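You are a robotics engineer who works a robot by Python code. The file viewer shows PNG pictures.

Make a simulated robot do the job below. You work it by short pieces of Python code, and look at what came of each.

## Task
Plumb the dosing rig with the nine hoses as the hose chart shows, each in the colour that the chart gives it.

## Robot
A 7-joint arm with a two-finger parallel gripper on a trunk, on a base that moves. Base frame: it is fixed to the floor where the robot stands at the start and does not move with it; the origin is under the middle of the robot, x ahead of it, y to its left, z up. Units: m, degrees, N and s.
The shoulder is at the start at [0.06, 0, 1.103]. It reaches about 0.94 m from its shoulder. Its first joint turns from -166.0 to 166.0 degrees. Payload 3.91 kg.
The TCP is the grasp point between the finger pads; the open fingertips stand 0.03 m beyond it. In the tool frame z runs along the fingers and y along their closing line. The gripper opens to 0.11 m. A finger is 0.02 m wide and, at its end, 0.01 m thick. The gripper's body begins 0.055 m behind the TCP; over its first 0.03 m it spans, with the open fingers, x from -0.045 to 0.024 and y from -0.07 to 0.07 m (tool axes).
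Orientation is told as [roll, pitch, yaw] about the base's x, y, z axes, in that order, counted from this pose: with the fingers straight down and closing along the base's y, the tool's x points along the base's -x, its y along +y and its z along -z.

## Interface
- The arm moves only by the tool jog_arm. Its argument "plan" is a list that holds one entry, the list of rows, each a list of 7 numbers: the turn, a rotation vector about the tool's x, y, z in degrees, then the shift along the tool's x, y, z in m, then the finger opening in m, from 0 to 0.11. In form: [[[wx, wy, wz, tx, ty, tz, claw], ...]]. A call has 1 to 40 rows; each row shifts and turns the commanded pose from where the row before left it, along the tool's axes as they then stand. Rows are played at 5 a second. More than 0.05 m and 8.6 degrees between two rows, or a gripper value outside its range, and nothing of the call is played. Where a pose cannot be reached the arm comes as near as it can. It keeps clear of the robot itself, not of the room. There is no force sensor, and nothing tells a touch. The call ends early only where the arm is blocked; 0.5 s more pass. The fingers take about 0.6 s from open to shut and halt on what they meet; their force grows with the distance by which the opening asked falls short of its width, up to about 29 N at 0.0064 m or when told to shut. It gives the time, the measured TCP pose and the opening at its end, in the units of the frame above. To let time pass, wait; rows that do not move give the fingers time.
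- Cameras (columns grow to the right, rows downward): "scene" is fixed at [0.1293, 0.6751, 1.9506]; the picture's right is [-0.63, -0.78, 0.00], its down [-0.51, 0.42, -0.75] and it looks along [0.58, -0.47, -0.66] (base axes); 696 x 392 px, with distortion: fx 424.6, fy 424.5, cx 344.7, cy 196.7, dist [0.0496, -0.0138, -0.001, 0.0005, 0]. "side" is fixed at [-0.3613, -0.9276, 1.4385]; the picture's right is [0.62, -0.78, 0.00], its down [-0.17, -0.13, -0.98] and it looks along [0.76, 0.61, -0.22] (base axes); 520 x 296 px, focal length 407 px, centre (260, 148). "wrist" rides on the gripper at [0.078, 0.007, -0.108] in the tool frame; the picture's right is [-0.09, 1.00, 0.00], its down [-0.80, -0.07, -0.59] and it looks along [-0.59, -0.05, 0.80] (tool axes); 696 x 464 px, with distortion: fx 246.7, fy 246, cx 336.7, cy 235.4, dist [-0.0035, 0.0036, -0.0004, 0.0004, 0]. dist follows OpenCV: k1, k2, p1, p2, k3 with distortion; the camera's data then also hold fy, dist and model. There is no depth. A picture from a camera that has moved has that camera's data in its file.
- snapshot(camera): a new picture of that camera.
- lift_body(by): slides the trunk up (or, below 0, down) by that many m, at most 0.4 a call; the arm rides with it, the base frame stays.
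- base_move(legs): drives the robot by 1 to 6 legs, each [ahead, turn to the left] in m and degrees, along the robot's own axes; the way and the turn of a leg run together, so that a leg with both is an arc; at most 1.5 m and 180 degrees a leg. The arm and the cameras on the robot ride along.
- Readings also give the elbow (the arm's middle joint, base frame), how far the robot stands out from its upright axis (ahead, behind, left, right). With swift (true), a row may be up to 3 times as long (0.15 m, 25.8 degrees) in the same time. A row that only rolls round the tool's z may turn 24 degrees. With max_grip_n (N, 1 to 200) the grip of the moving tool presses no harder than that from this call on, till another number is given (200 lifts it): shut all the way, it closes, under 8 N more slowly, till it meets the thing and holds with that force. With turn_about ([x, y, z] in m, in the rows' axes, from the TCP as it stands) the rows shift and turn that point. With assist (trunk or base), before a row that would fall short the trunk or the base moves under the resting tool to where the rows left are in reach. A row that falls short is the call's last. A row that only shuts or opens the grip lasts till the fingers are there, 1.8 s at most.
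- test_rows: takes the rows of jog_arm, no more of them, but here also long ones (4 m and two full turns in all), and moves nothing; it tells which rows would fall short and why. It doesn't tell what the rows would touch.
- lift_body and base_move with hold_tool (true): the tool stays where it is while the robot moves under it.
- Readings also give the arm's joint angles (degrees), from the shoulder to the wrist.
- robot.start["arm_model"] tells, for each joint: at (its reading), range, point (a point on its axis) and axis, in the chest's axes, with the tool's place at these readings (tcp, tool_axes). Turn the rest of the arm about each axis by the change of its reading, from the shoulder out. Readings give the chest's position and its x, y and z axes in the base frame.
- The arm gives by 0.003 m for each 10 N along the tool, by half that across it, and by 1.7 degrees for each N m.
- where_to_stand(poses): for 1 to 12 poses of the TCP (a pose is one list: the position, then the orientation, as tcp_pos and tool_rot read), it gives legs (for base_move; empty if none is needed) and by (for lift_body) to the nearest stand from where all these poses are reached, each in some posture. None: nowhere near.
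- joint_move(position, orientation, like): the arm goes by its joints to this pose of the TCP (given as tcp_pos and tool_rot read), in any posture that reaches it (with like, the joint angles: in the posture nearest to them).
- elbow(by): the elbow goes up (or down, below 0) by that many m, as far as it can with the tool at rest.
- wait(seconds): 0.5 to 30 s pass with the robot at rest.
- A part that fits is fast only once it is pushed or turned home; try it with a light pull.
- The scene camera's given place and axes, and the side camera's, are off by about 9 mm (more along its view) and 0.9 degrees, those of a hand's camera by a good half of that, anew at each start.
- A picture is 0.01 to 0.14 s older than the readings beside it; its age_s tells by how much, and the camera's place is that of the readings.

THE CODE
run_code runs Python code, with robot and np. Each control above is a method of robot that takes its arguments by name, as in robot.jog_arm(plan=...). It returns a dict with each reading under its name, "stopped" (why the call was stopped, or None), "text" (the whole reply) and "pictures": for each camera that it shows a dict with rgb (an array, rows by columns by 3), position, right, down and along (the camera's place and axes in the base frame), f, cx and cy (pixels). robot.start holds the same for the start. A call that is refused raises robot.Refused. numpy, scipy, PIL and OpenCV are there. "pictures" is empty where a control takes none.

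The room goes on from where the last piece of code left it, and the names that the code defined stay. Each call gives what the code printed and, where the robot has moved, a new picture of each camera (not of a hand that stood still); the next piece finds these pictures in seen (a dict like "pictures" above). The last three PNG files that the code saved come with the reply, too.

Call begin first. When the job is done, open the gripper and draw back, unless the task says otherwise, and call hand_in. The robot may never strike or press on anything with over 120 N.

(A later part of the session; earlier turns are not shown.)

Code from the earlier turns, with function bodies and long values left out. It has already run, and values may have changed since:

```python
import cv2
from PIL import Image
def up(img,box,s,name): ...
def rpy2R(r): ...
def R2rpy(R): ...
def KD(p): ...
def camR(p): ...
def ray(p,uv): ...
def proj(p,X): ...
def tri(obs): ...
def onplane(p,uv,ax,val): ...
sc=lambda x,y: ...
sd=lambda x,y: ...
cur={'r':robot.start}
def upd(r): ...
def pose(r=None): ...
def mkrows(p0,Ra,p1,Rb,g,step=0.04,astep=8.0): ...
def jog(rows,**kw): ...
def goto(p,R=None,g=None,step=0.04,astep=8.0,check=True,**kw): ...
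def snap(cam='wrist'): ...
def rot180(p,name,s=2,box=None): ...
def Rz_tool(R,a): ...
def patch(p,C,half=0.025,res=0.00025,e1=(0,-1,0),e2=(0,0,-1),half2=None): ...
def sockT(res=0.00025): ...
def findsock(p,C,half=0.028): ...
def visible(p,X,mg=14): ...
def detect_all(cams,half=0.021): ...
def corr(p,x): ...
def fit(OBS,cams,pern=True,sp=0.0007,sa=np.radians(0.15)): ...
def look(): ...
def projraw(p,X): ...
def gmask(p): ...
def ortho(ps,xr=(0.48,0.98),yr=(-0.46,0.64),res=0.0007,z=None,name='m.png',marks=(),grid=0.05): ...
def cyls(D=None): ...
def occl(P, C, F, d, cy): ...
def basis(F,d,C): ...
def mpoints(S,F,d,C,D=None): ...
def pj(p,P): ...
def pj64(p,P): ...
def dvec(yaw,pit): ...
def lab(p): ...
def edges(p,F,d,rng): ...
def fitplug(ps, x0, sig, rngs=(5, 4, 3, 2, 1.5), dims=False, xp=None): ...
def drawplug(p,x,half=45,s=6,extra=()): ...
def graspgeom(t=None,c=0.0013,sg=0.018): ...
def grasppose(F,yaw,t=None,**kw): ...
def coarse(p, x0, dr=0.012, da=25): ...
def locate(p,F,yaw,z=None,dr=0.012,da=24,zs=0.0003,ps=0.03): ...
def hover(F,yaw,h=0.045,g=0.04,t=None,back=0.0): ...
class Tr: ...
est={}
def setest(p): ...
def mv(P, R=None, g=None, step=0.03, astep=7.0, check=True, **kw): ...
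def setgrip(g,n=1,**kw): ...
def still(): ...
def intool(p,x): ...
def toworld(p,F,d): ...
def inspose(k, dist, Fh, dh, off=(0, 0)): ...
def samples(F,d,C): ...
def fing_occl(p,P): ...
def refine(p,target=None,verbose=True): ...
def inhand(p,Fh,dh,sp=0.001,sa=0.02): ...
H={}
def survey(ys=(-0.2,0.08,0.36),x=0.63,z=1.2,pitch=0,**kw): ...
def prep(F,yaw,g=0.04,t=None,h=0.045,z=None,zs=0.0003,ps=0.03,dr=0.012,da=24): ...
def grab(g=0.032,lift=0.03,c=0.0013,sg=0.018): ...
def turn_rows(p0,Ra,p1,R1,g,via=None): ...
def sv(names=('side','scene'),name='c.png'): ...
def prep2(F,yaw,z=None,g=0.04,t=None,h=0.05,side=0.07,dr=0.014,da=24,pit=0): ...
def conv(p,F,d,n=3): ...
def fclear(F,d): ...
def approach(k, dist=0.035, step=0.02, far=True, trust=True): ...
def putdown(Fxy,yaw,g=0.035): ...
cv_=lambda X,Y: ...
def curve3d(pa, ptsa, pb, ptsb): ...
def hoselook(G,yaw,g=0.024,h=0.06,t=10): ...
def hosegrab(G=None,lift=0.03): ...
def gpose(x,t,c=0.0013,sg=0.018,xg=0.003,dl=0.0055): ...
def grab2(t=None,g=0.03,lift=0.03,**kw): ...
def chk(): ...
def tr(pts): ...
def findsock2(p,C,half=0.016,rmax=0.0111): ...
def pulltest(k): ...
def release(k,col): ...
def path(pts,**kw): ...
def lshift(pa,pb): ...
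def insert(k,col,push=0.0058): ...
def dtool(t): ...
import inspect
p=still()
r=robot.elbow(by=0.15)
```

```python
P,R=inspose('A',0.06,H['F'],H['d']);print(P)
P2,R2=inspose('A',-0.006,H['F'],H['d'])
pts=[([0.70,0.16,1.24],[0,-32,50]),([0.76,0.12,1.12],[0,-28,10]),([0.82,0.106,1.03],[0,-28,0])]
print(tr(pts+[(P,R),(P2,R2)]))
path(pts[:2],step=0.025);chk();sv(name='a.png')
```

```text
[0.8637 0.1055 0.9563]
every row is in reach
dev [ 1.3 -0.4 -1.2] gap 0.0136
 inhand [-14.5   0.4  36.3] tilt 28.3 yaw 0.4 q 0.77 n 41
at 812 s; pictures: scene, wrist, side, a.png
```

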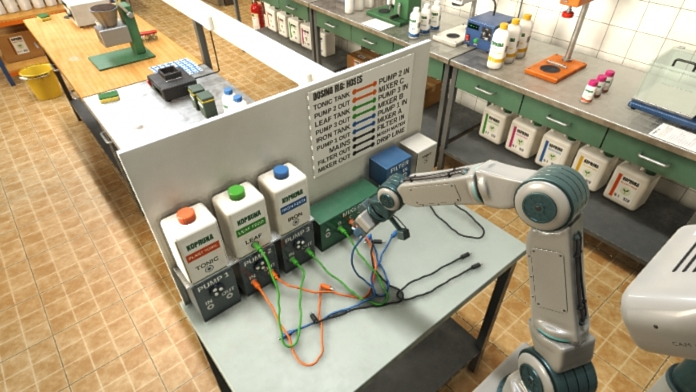

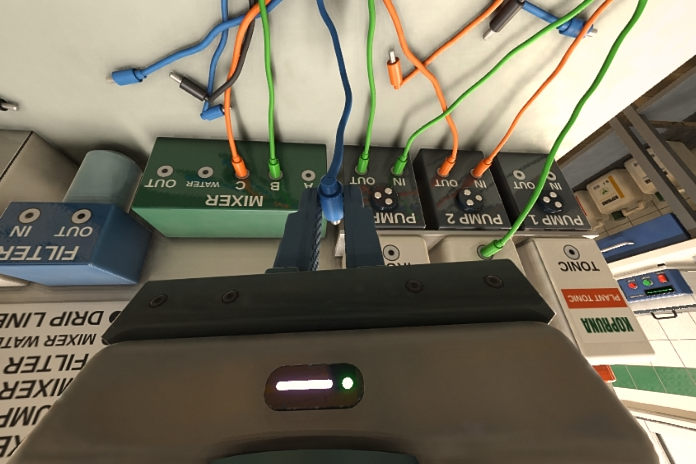

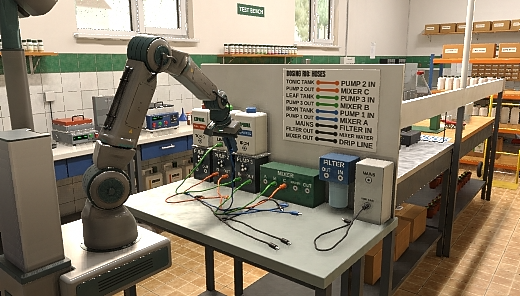

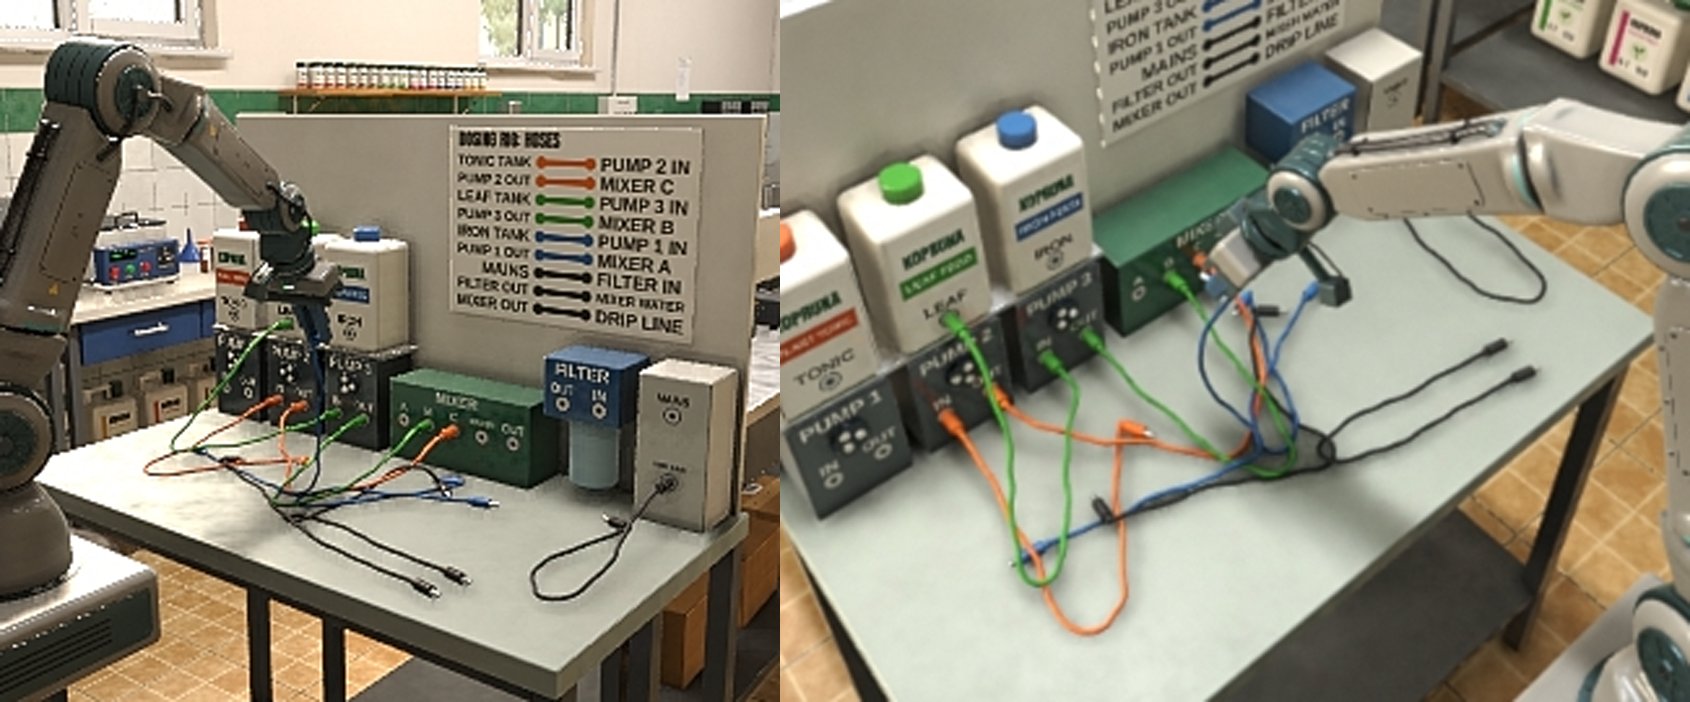

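```python
path(pts[2:],step=0.025)
approach('A')
Image.fromarray(cv2.resize(still()['rgb'][60:330,180:520],None,fx=3,fy=3,interpolation=cv2.INTER_CUBIC)).save('a.png')
```

```text
conv [-13.7   0.4  35.2] tilt 28.5 yaw 0.2 q 0.86 n 41 clear 5.7
 refine [-0.8 -0.2 -0.2] [ 0.04  0.02 -0.1 ] [('A', 0.02), ('W', 0.03), ('MO', 0.02)]
 conv [-14.7   0.2  36.8] tilt 29.2 yaw 0.0 q 0.92 n 39 clear 7.5
 use [-14.2   0.3  36. ] F0 [-14.4   0.2  35.9]
at 818 s; pictures: scene, wrist, side, b.png, a.png
```

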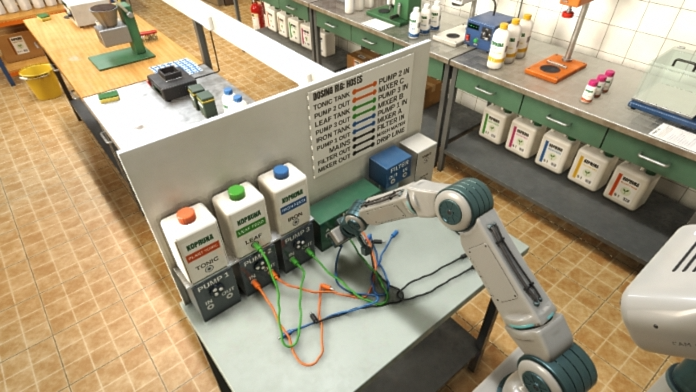

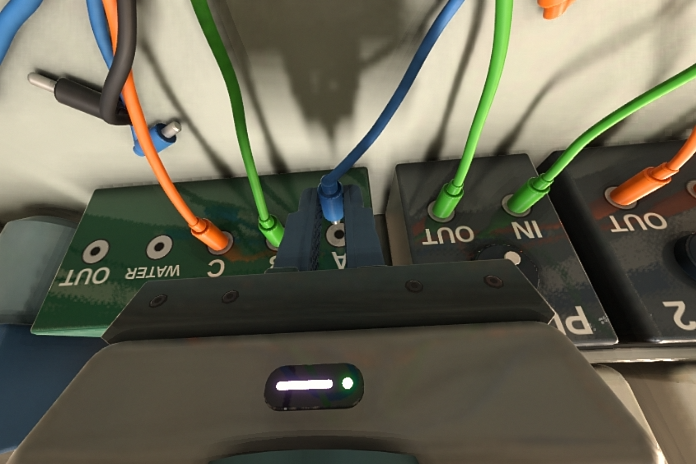

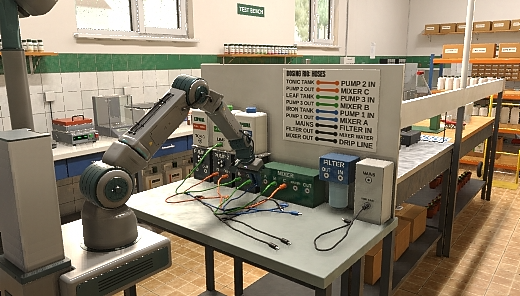

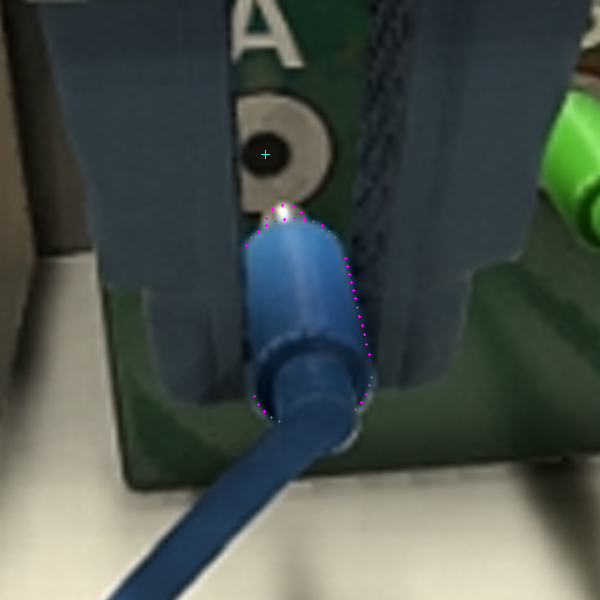

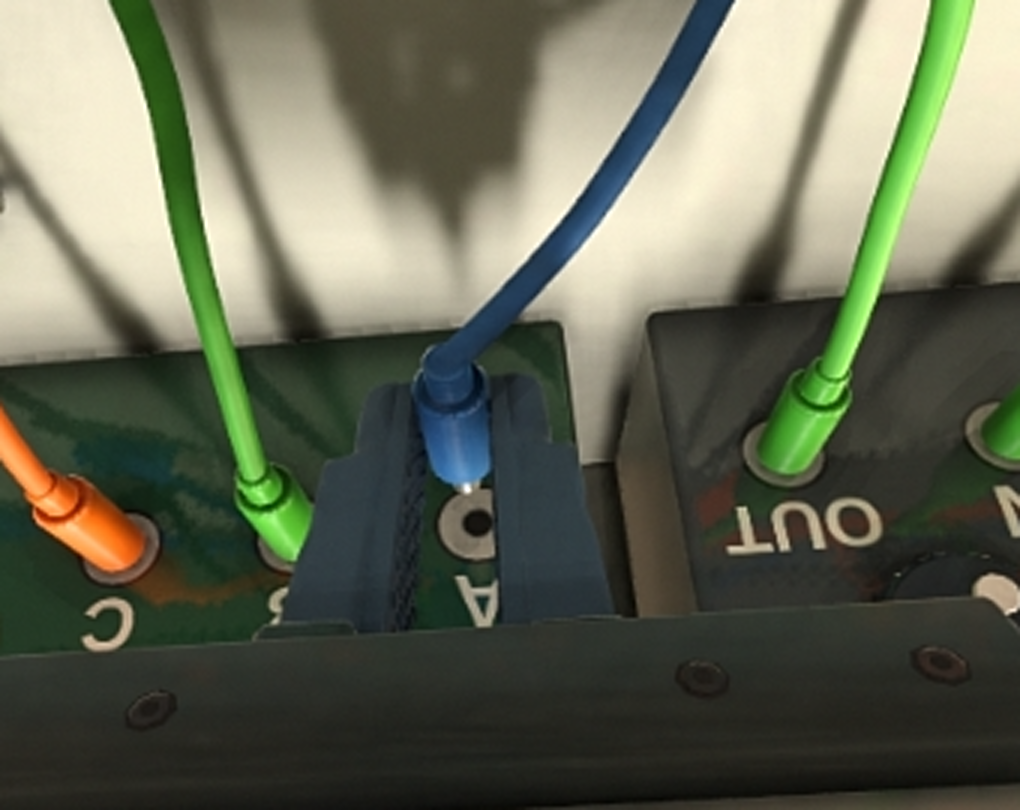

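```python
ok=insert('A','blue')
```

```text
refine [-0.9 -0.4 -0.9] [ 0.03  0.03 -0.07] [('W', 0.05), ('MO', 0.03)]
 inhand [-14.3   0.4  36. ] tilt 28.7 yaw 0.2 q 0.92 n 41
  cmd 6.0 face [-8.3  0.2 -0.4] [ 0.5 -0.9] q 0.71 [ 0. -0.  0.]
  cmd -5.8 face [ 1.6 -0.1 -0.8] [ 0.4 -0.8] q 0.76 [ 0.  -0.1  0. ]
  cmd 2.4 face [ 1.   0.1 -0.9] [0.5 0.3] q 0.77 [ 0.  -0.1  0. ]
  label shift (np.float64(-0.75), np.float64(-0.25), 0.9912365674972534)
  released: face [-0.5  0.1  0.1] [-0.4  1. ] q 0.87
insert A True
at 828 s; pictures: scene, wrist, side, c.png
```

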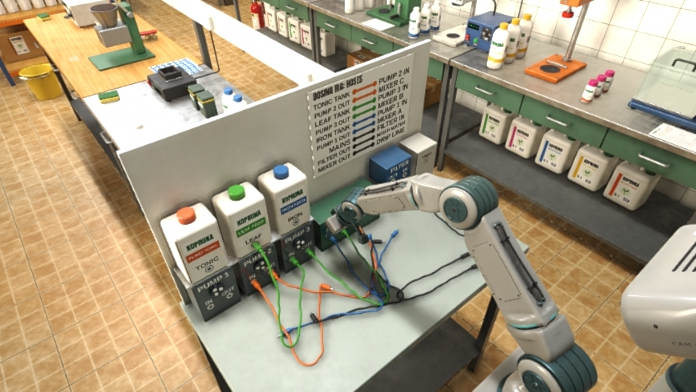

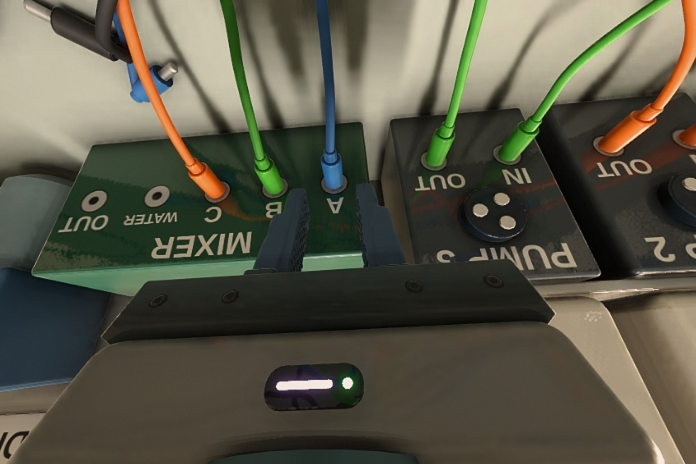

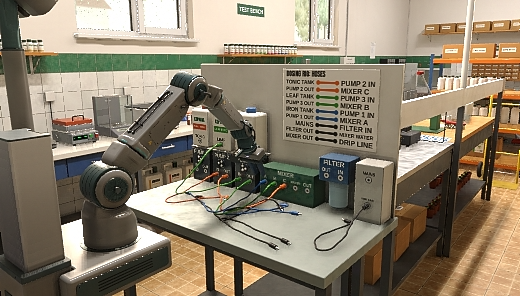

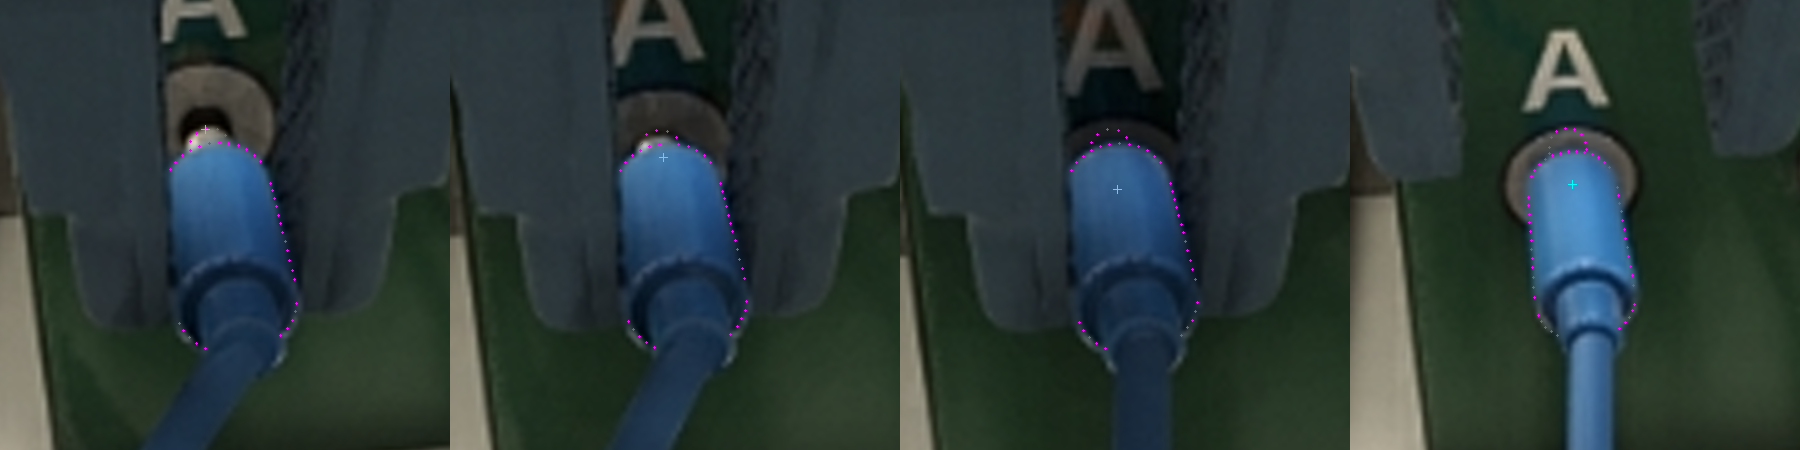

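```python
ps=survey(x=0.66)
```

```text
at 838 s; pictures: scene, wrist, side, m.png
```

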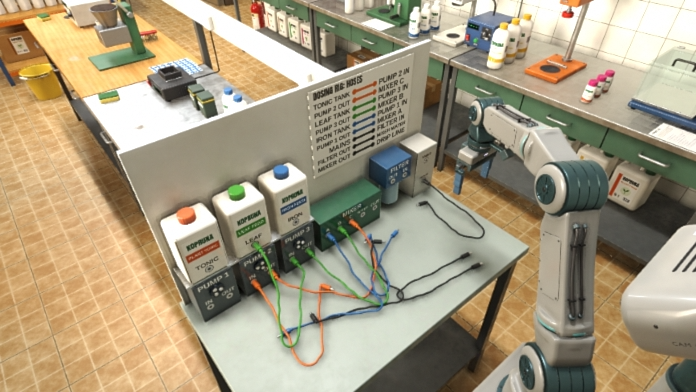

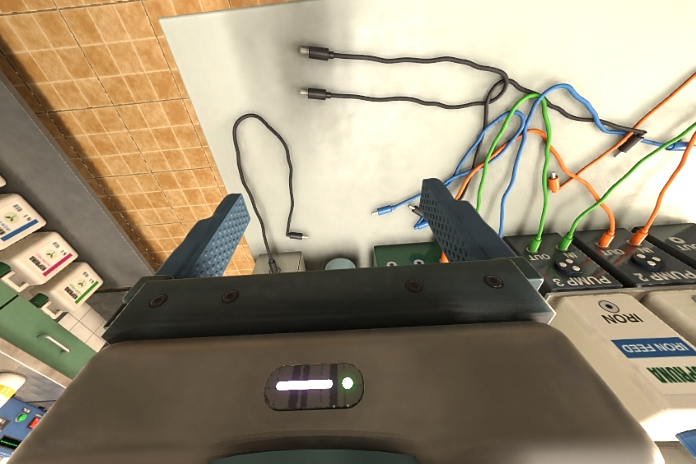

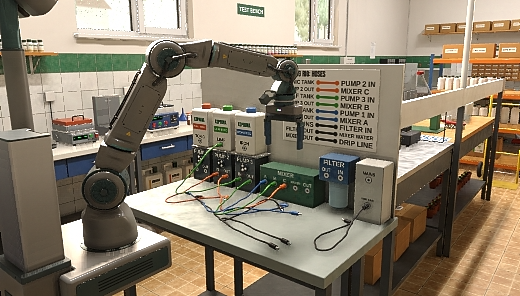

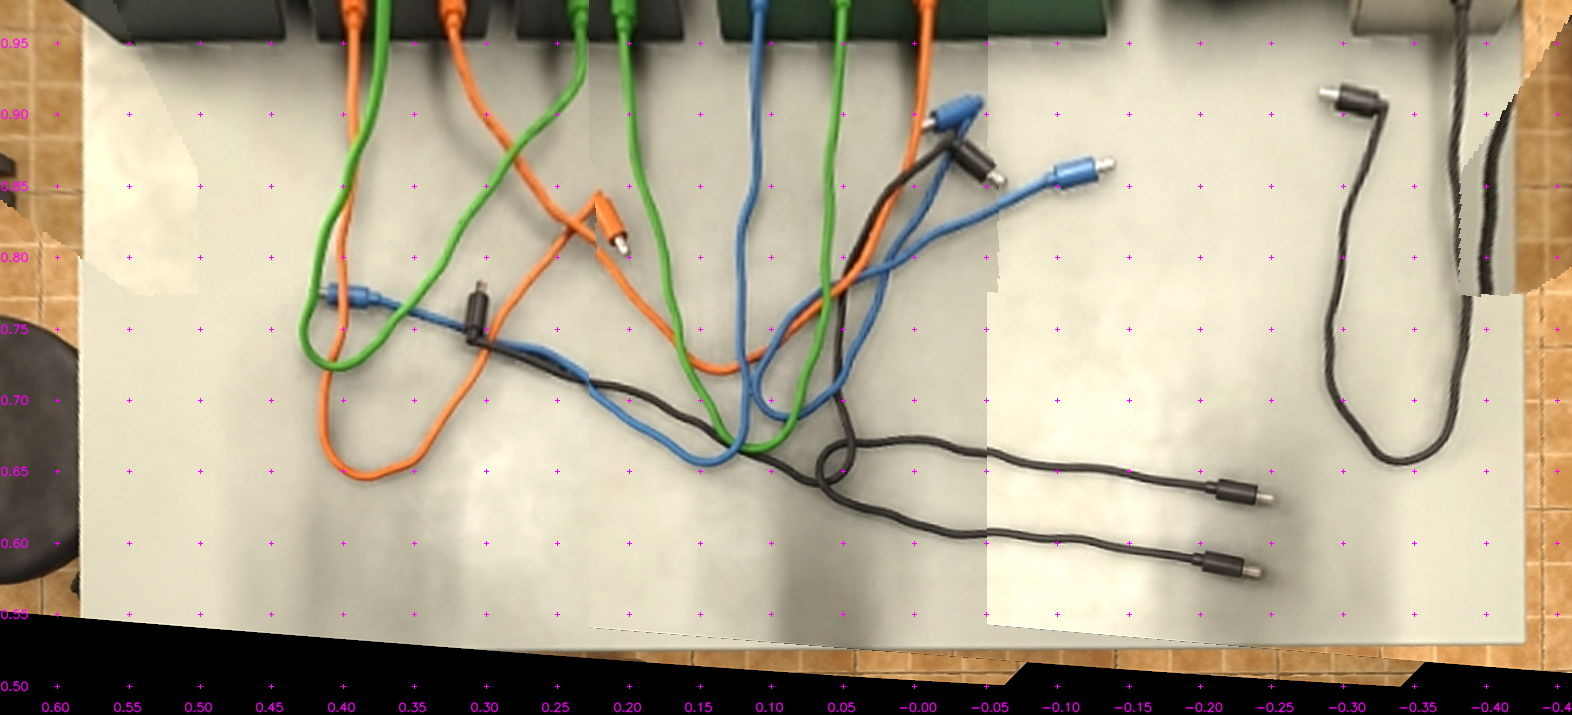

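```python
goto([0.76,-0.05,1.15],[0,0,0],g=0.11)
goto([0.80,0.03,1.03],[0,0,0]);pa=still()
goto([0.80,0.30,1.05],[0,0,0]) if False else None
goto([0.77,0.32,1.05],[0,0,0]);pb=still()
ortho([pa],(0.60,0.94),(-0.16,0.24),0.00035,name='a.png');ortho([pb],(0.60,0.90),(0.14,0.50),0.00035,name='b.png')
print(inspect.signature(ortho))
```

```text
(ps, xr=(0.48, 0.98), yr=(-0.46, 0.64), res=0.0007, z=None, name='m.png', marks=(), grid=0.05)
at 844 s; pictures: scene, wrist, side, a.png, b.png
```

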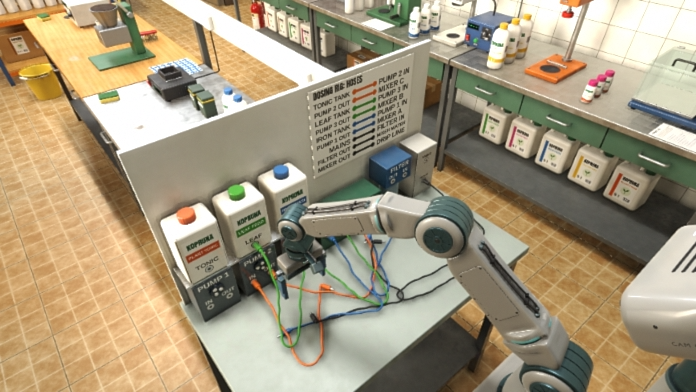

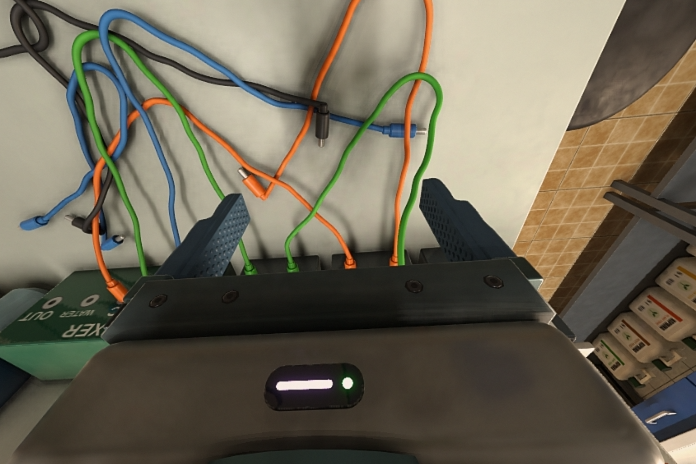

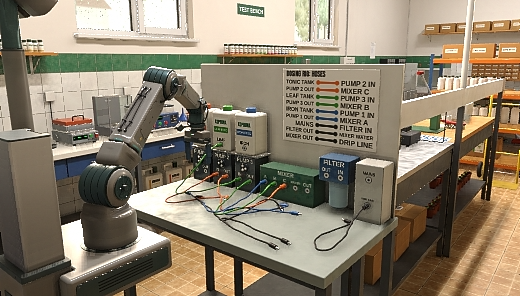

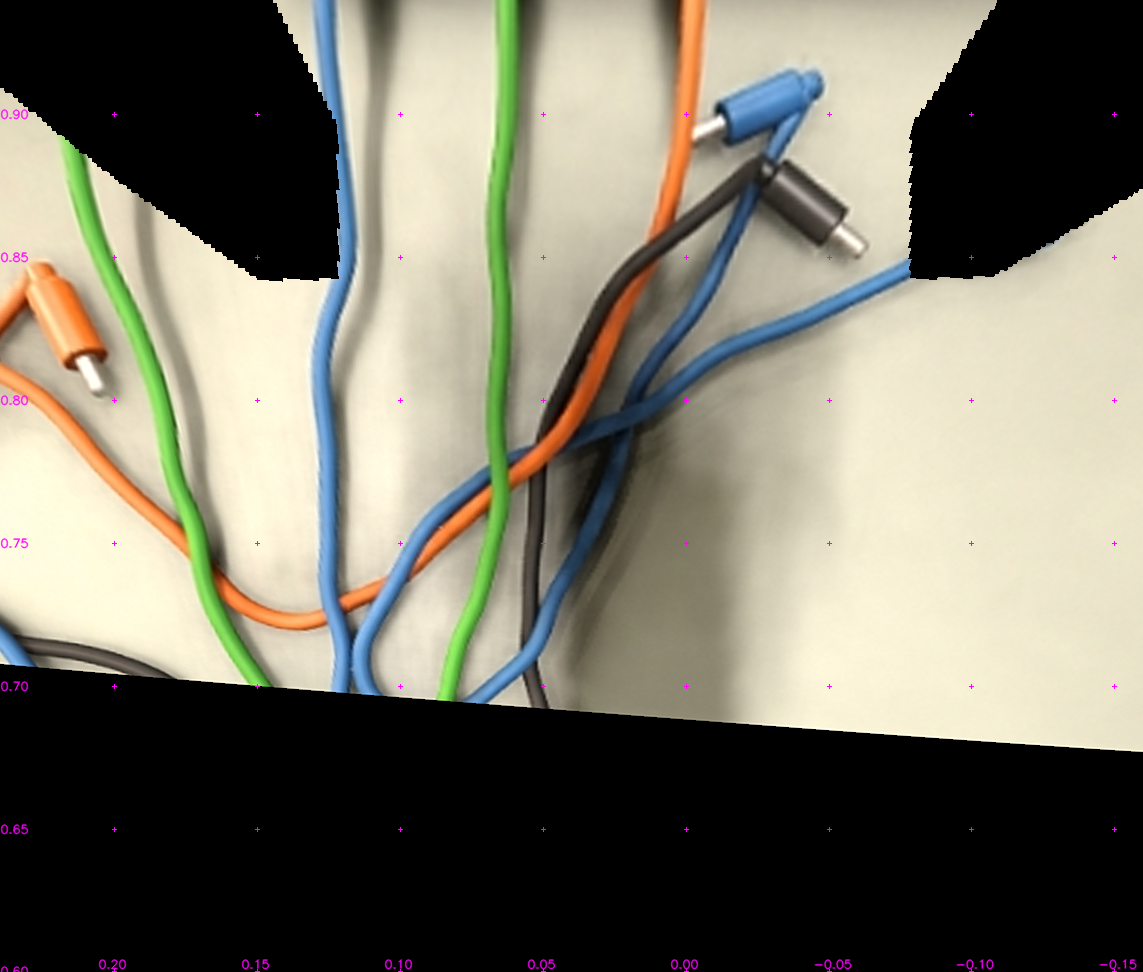

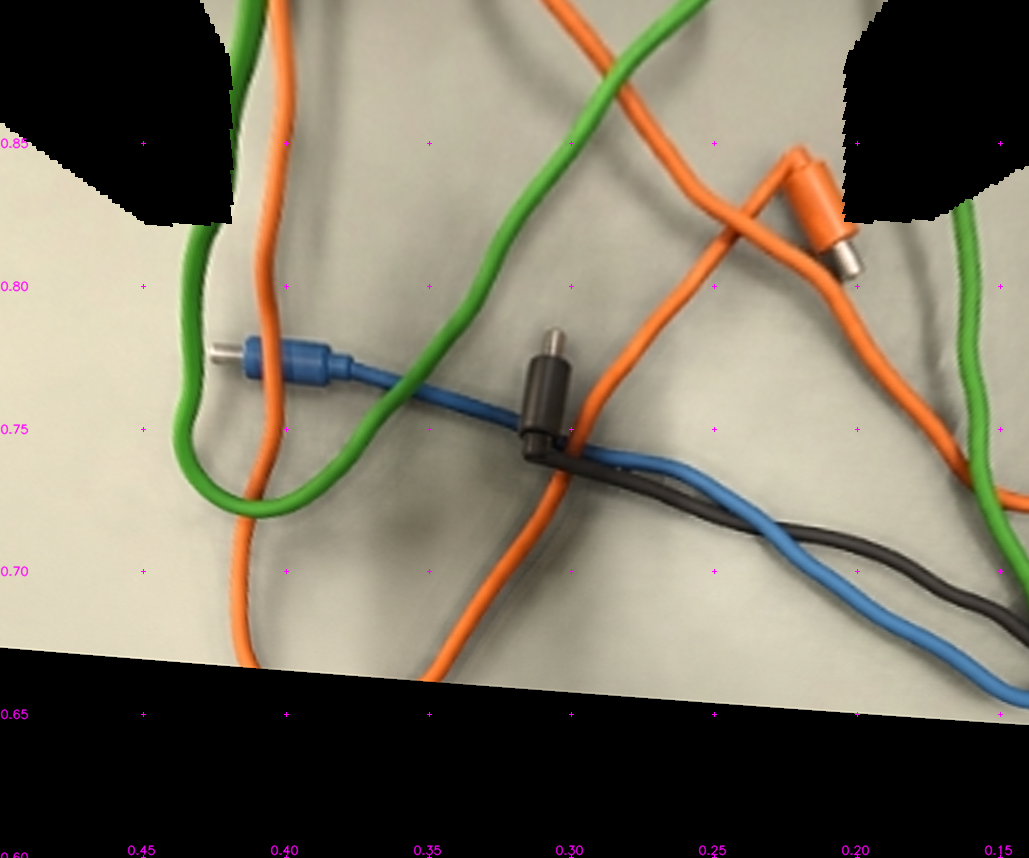

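```python
goto([0.76,0.1,1.1],[0,-10,-20],g=0.04)
goto([0.80,-0.08,1.06],[0,-25,-70])
q=prep([0.863,-0.127],-78,ps=0.08);sv()
```

```text
plug [ 0.8604 -0.1262  0.8683] [-76.121    1.2823] q 0.78 n 58 [-3.2, 55.0, -19.0, 73.3, -15.1, 44.6, 81.0]
at 850 s; pictures: scene, wrist, side, a.png, c.png
```

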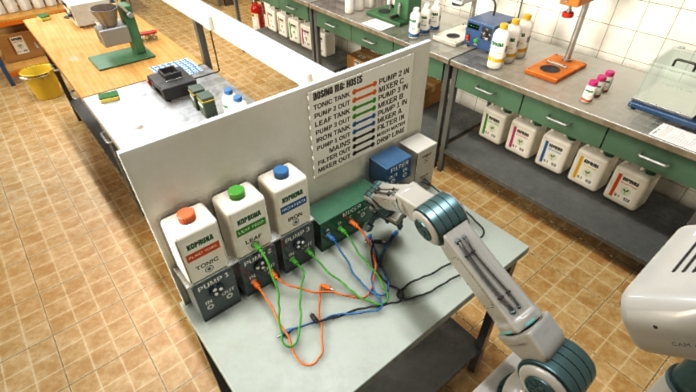

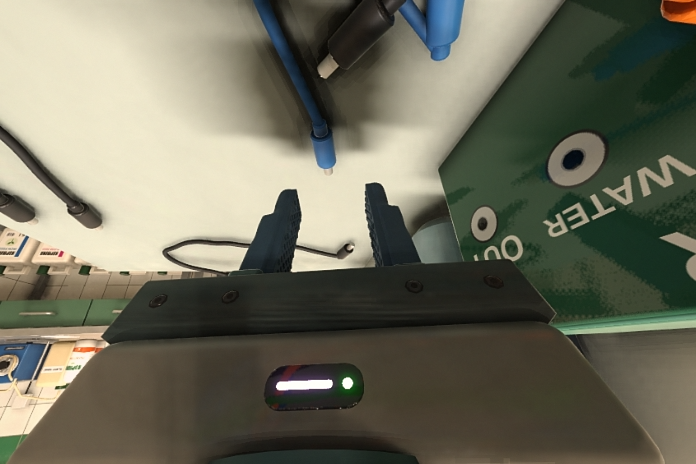

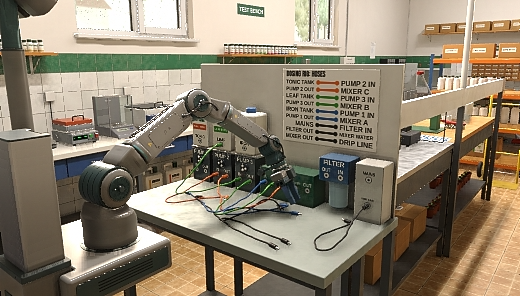

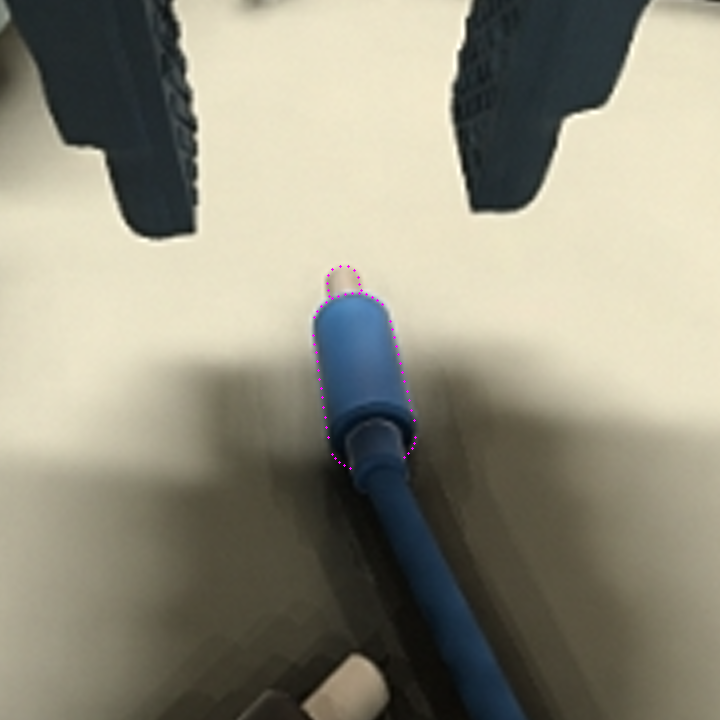

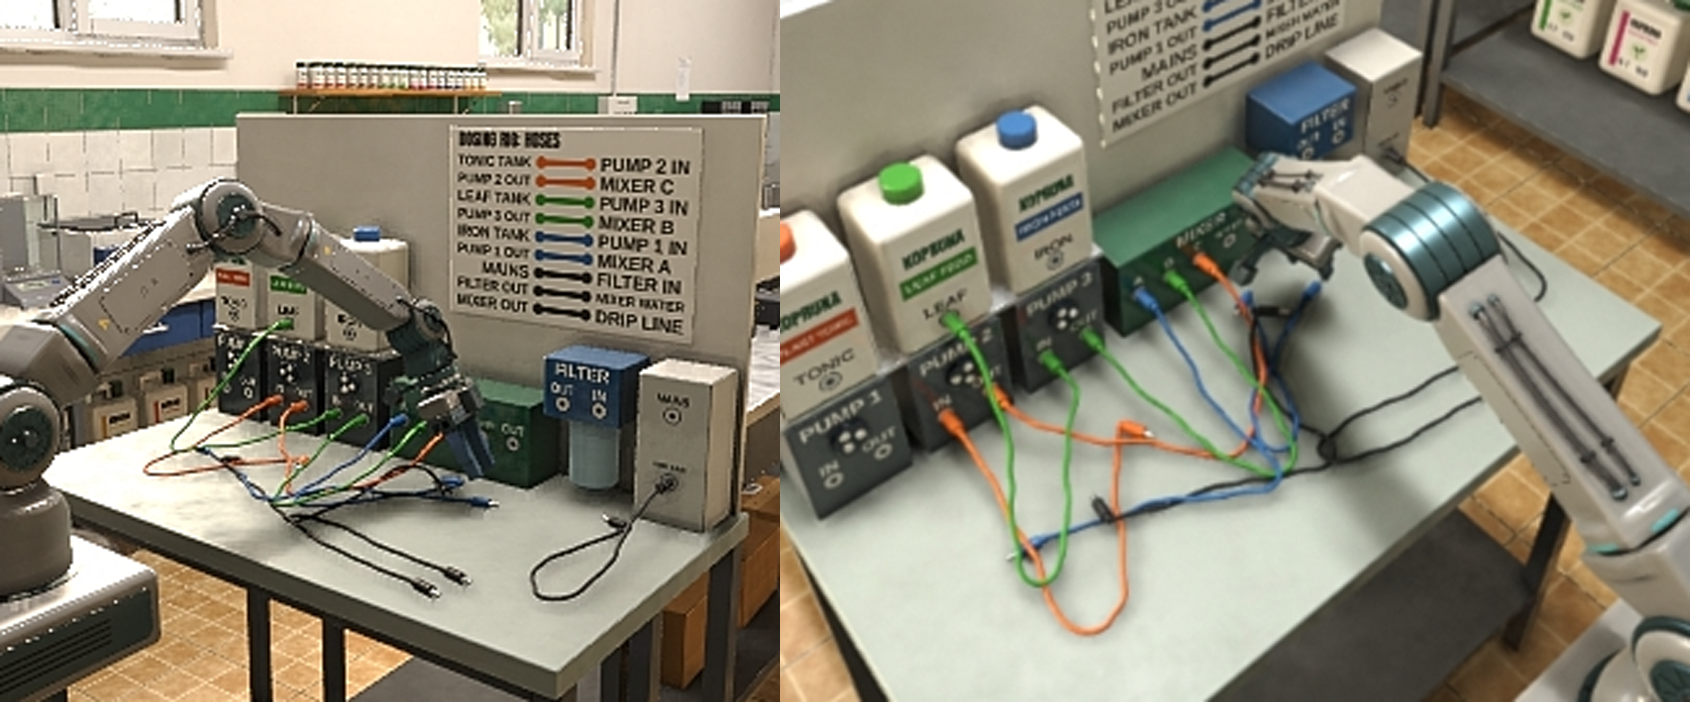

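```python
ok=grab();print(ok)
if ok:
    path([([0.82,-0.22,0.95],[0,-28,-85])],step=0.015);chk();sv(name='a.png')
    path([([0.78,-0.33,0.98],[0,-28,-90])],step=0.015);chk();sv(name='c.png')
```

```text
before closing [-12.3  -0.1  35.8] [-0.8851 -0.0039  0.4654] q 0.83
 inhand [-11.3   0.5  36.3] tilt 26.7 yaw 0.0 q 0.77 n 42
 gap 0.0133 0.0133
True
dev [-0.5 -1.  -0.2] gap 0.0133
 inhand [-11.2   0.4  36.4] tilt 26.8 yaw 0.0 q 0.65 n 42
dev [ 0.3 -1.8 -0.4] gap 0.0133
 inhand [-11.5   0.5  36.7] tilt 25.6 yaw 0.3 q 0.78 n 42
at 861 s; pictures: scene, wrist, side, b.png, a.png, c.png
```

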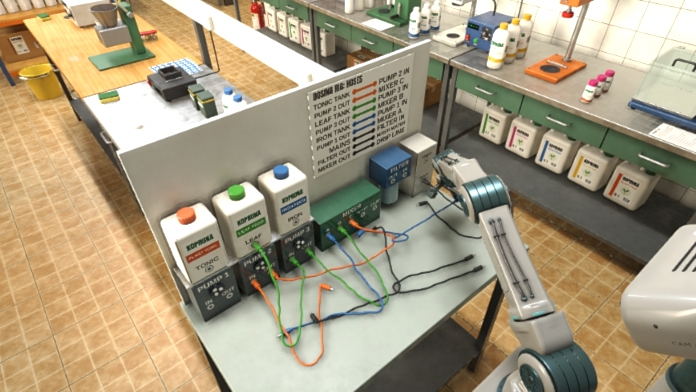

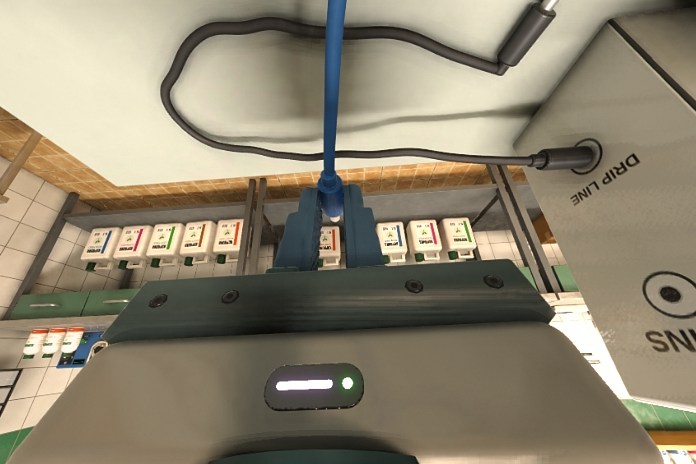

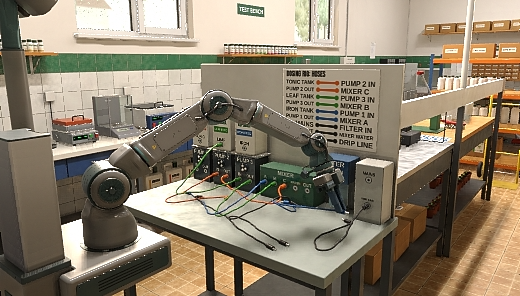

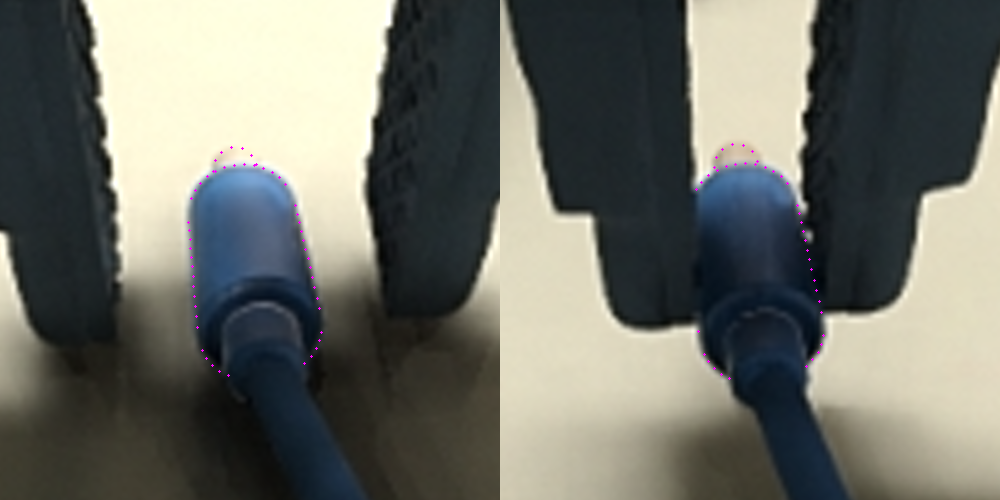

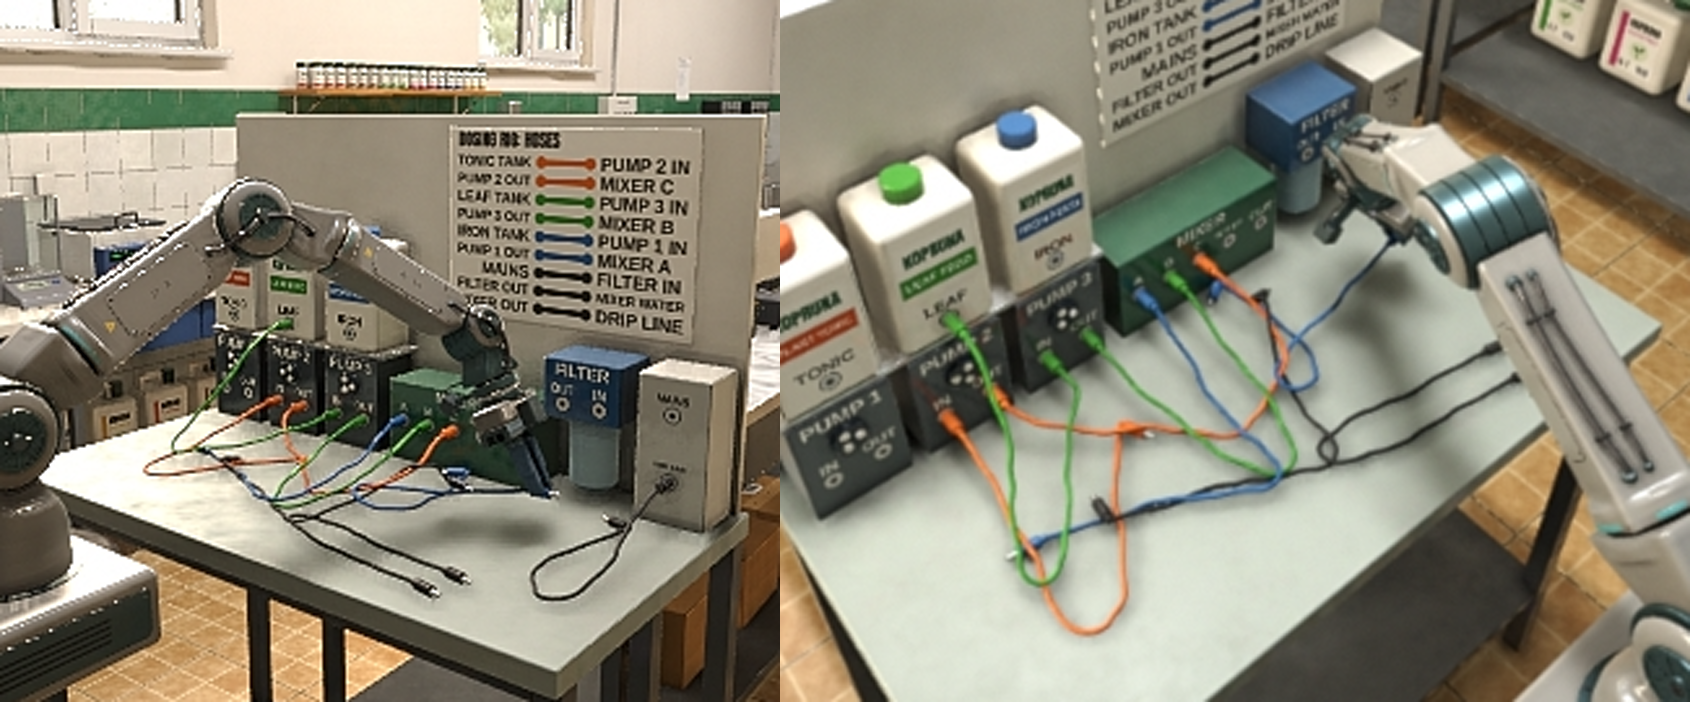

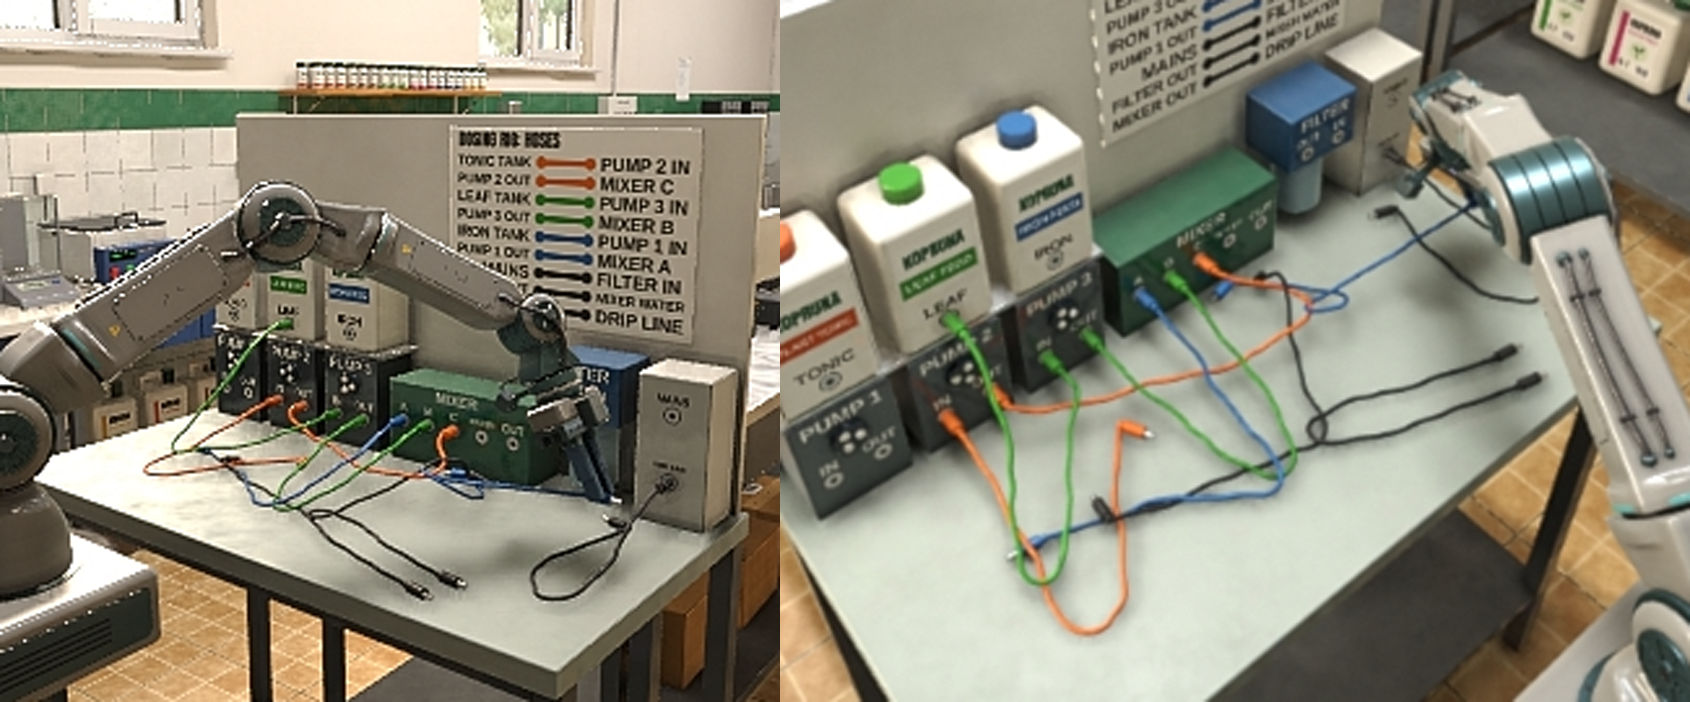

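```python
def zs(name,box=(330,210,450,300),s=6,side=(225,165,345,235)):
    b=snap('scene');a=snap('side')
    B=cv2.resize(b['rgb'][box[1]:box[3],box[0]:box[2]],None,fx=s,fy=s,interpolation=cv2.INTER_CUBIC)
    A=a['rgb'][side[1]:side[3],side[0]:side[2]];k=B.shape[0]/A.shape[0]
    A=cv2.resize(A,(int(A.shape[1]*k),B.shape[0]),interpolation=cv2.INTER_CUBIC)
    Image.fromarray(np.hstack([A,B])).save(name)
zs('a.png')
path([([0.765,-0.37,1.0],[0,-28,-90])],step=0.008);chk();zs('b.png')
path([([0.75,-0.405,1.025],[0,-28,-90])],step=0.008);chk();zs('c.png')
```

```text
dev [ 0.2 -1.6  0.7] gap 0.0133
 inhand [-11.3   0.6  36.2] tilt 26.0 yaw 0.2 q 0.69 n 42
dev [ 1.1 -2.4  0.4] gap 0.0133
 inhand [-11.2   0.3  36.1] tilt 24.6 yaw -0.2 q 0.67 n 44
at 865 s; pictures: scene, wrist, side, a.png, b.png, c.png
```

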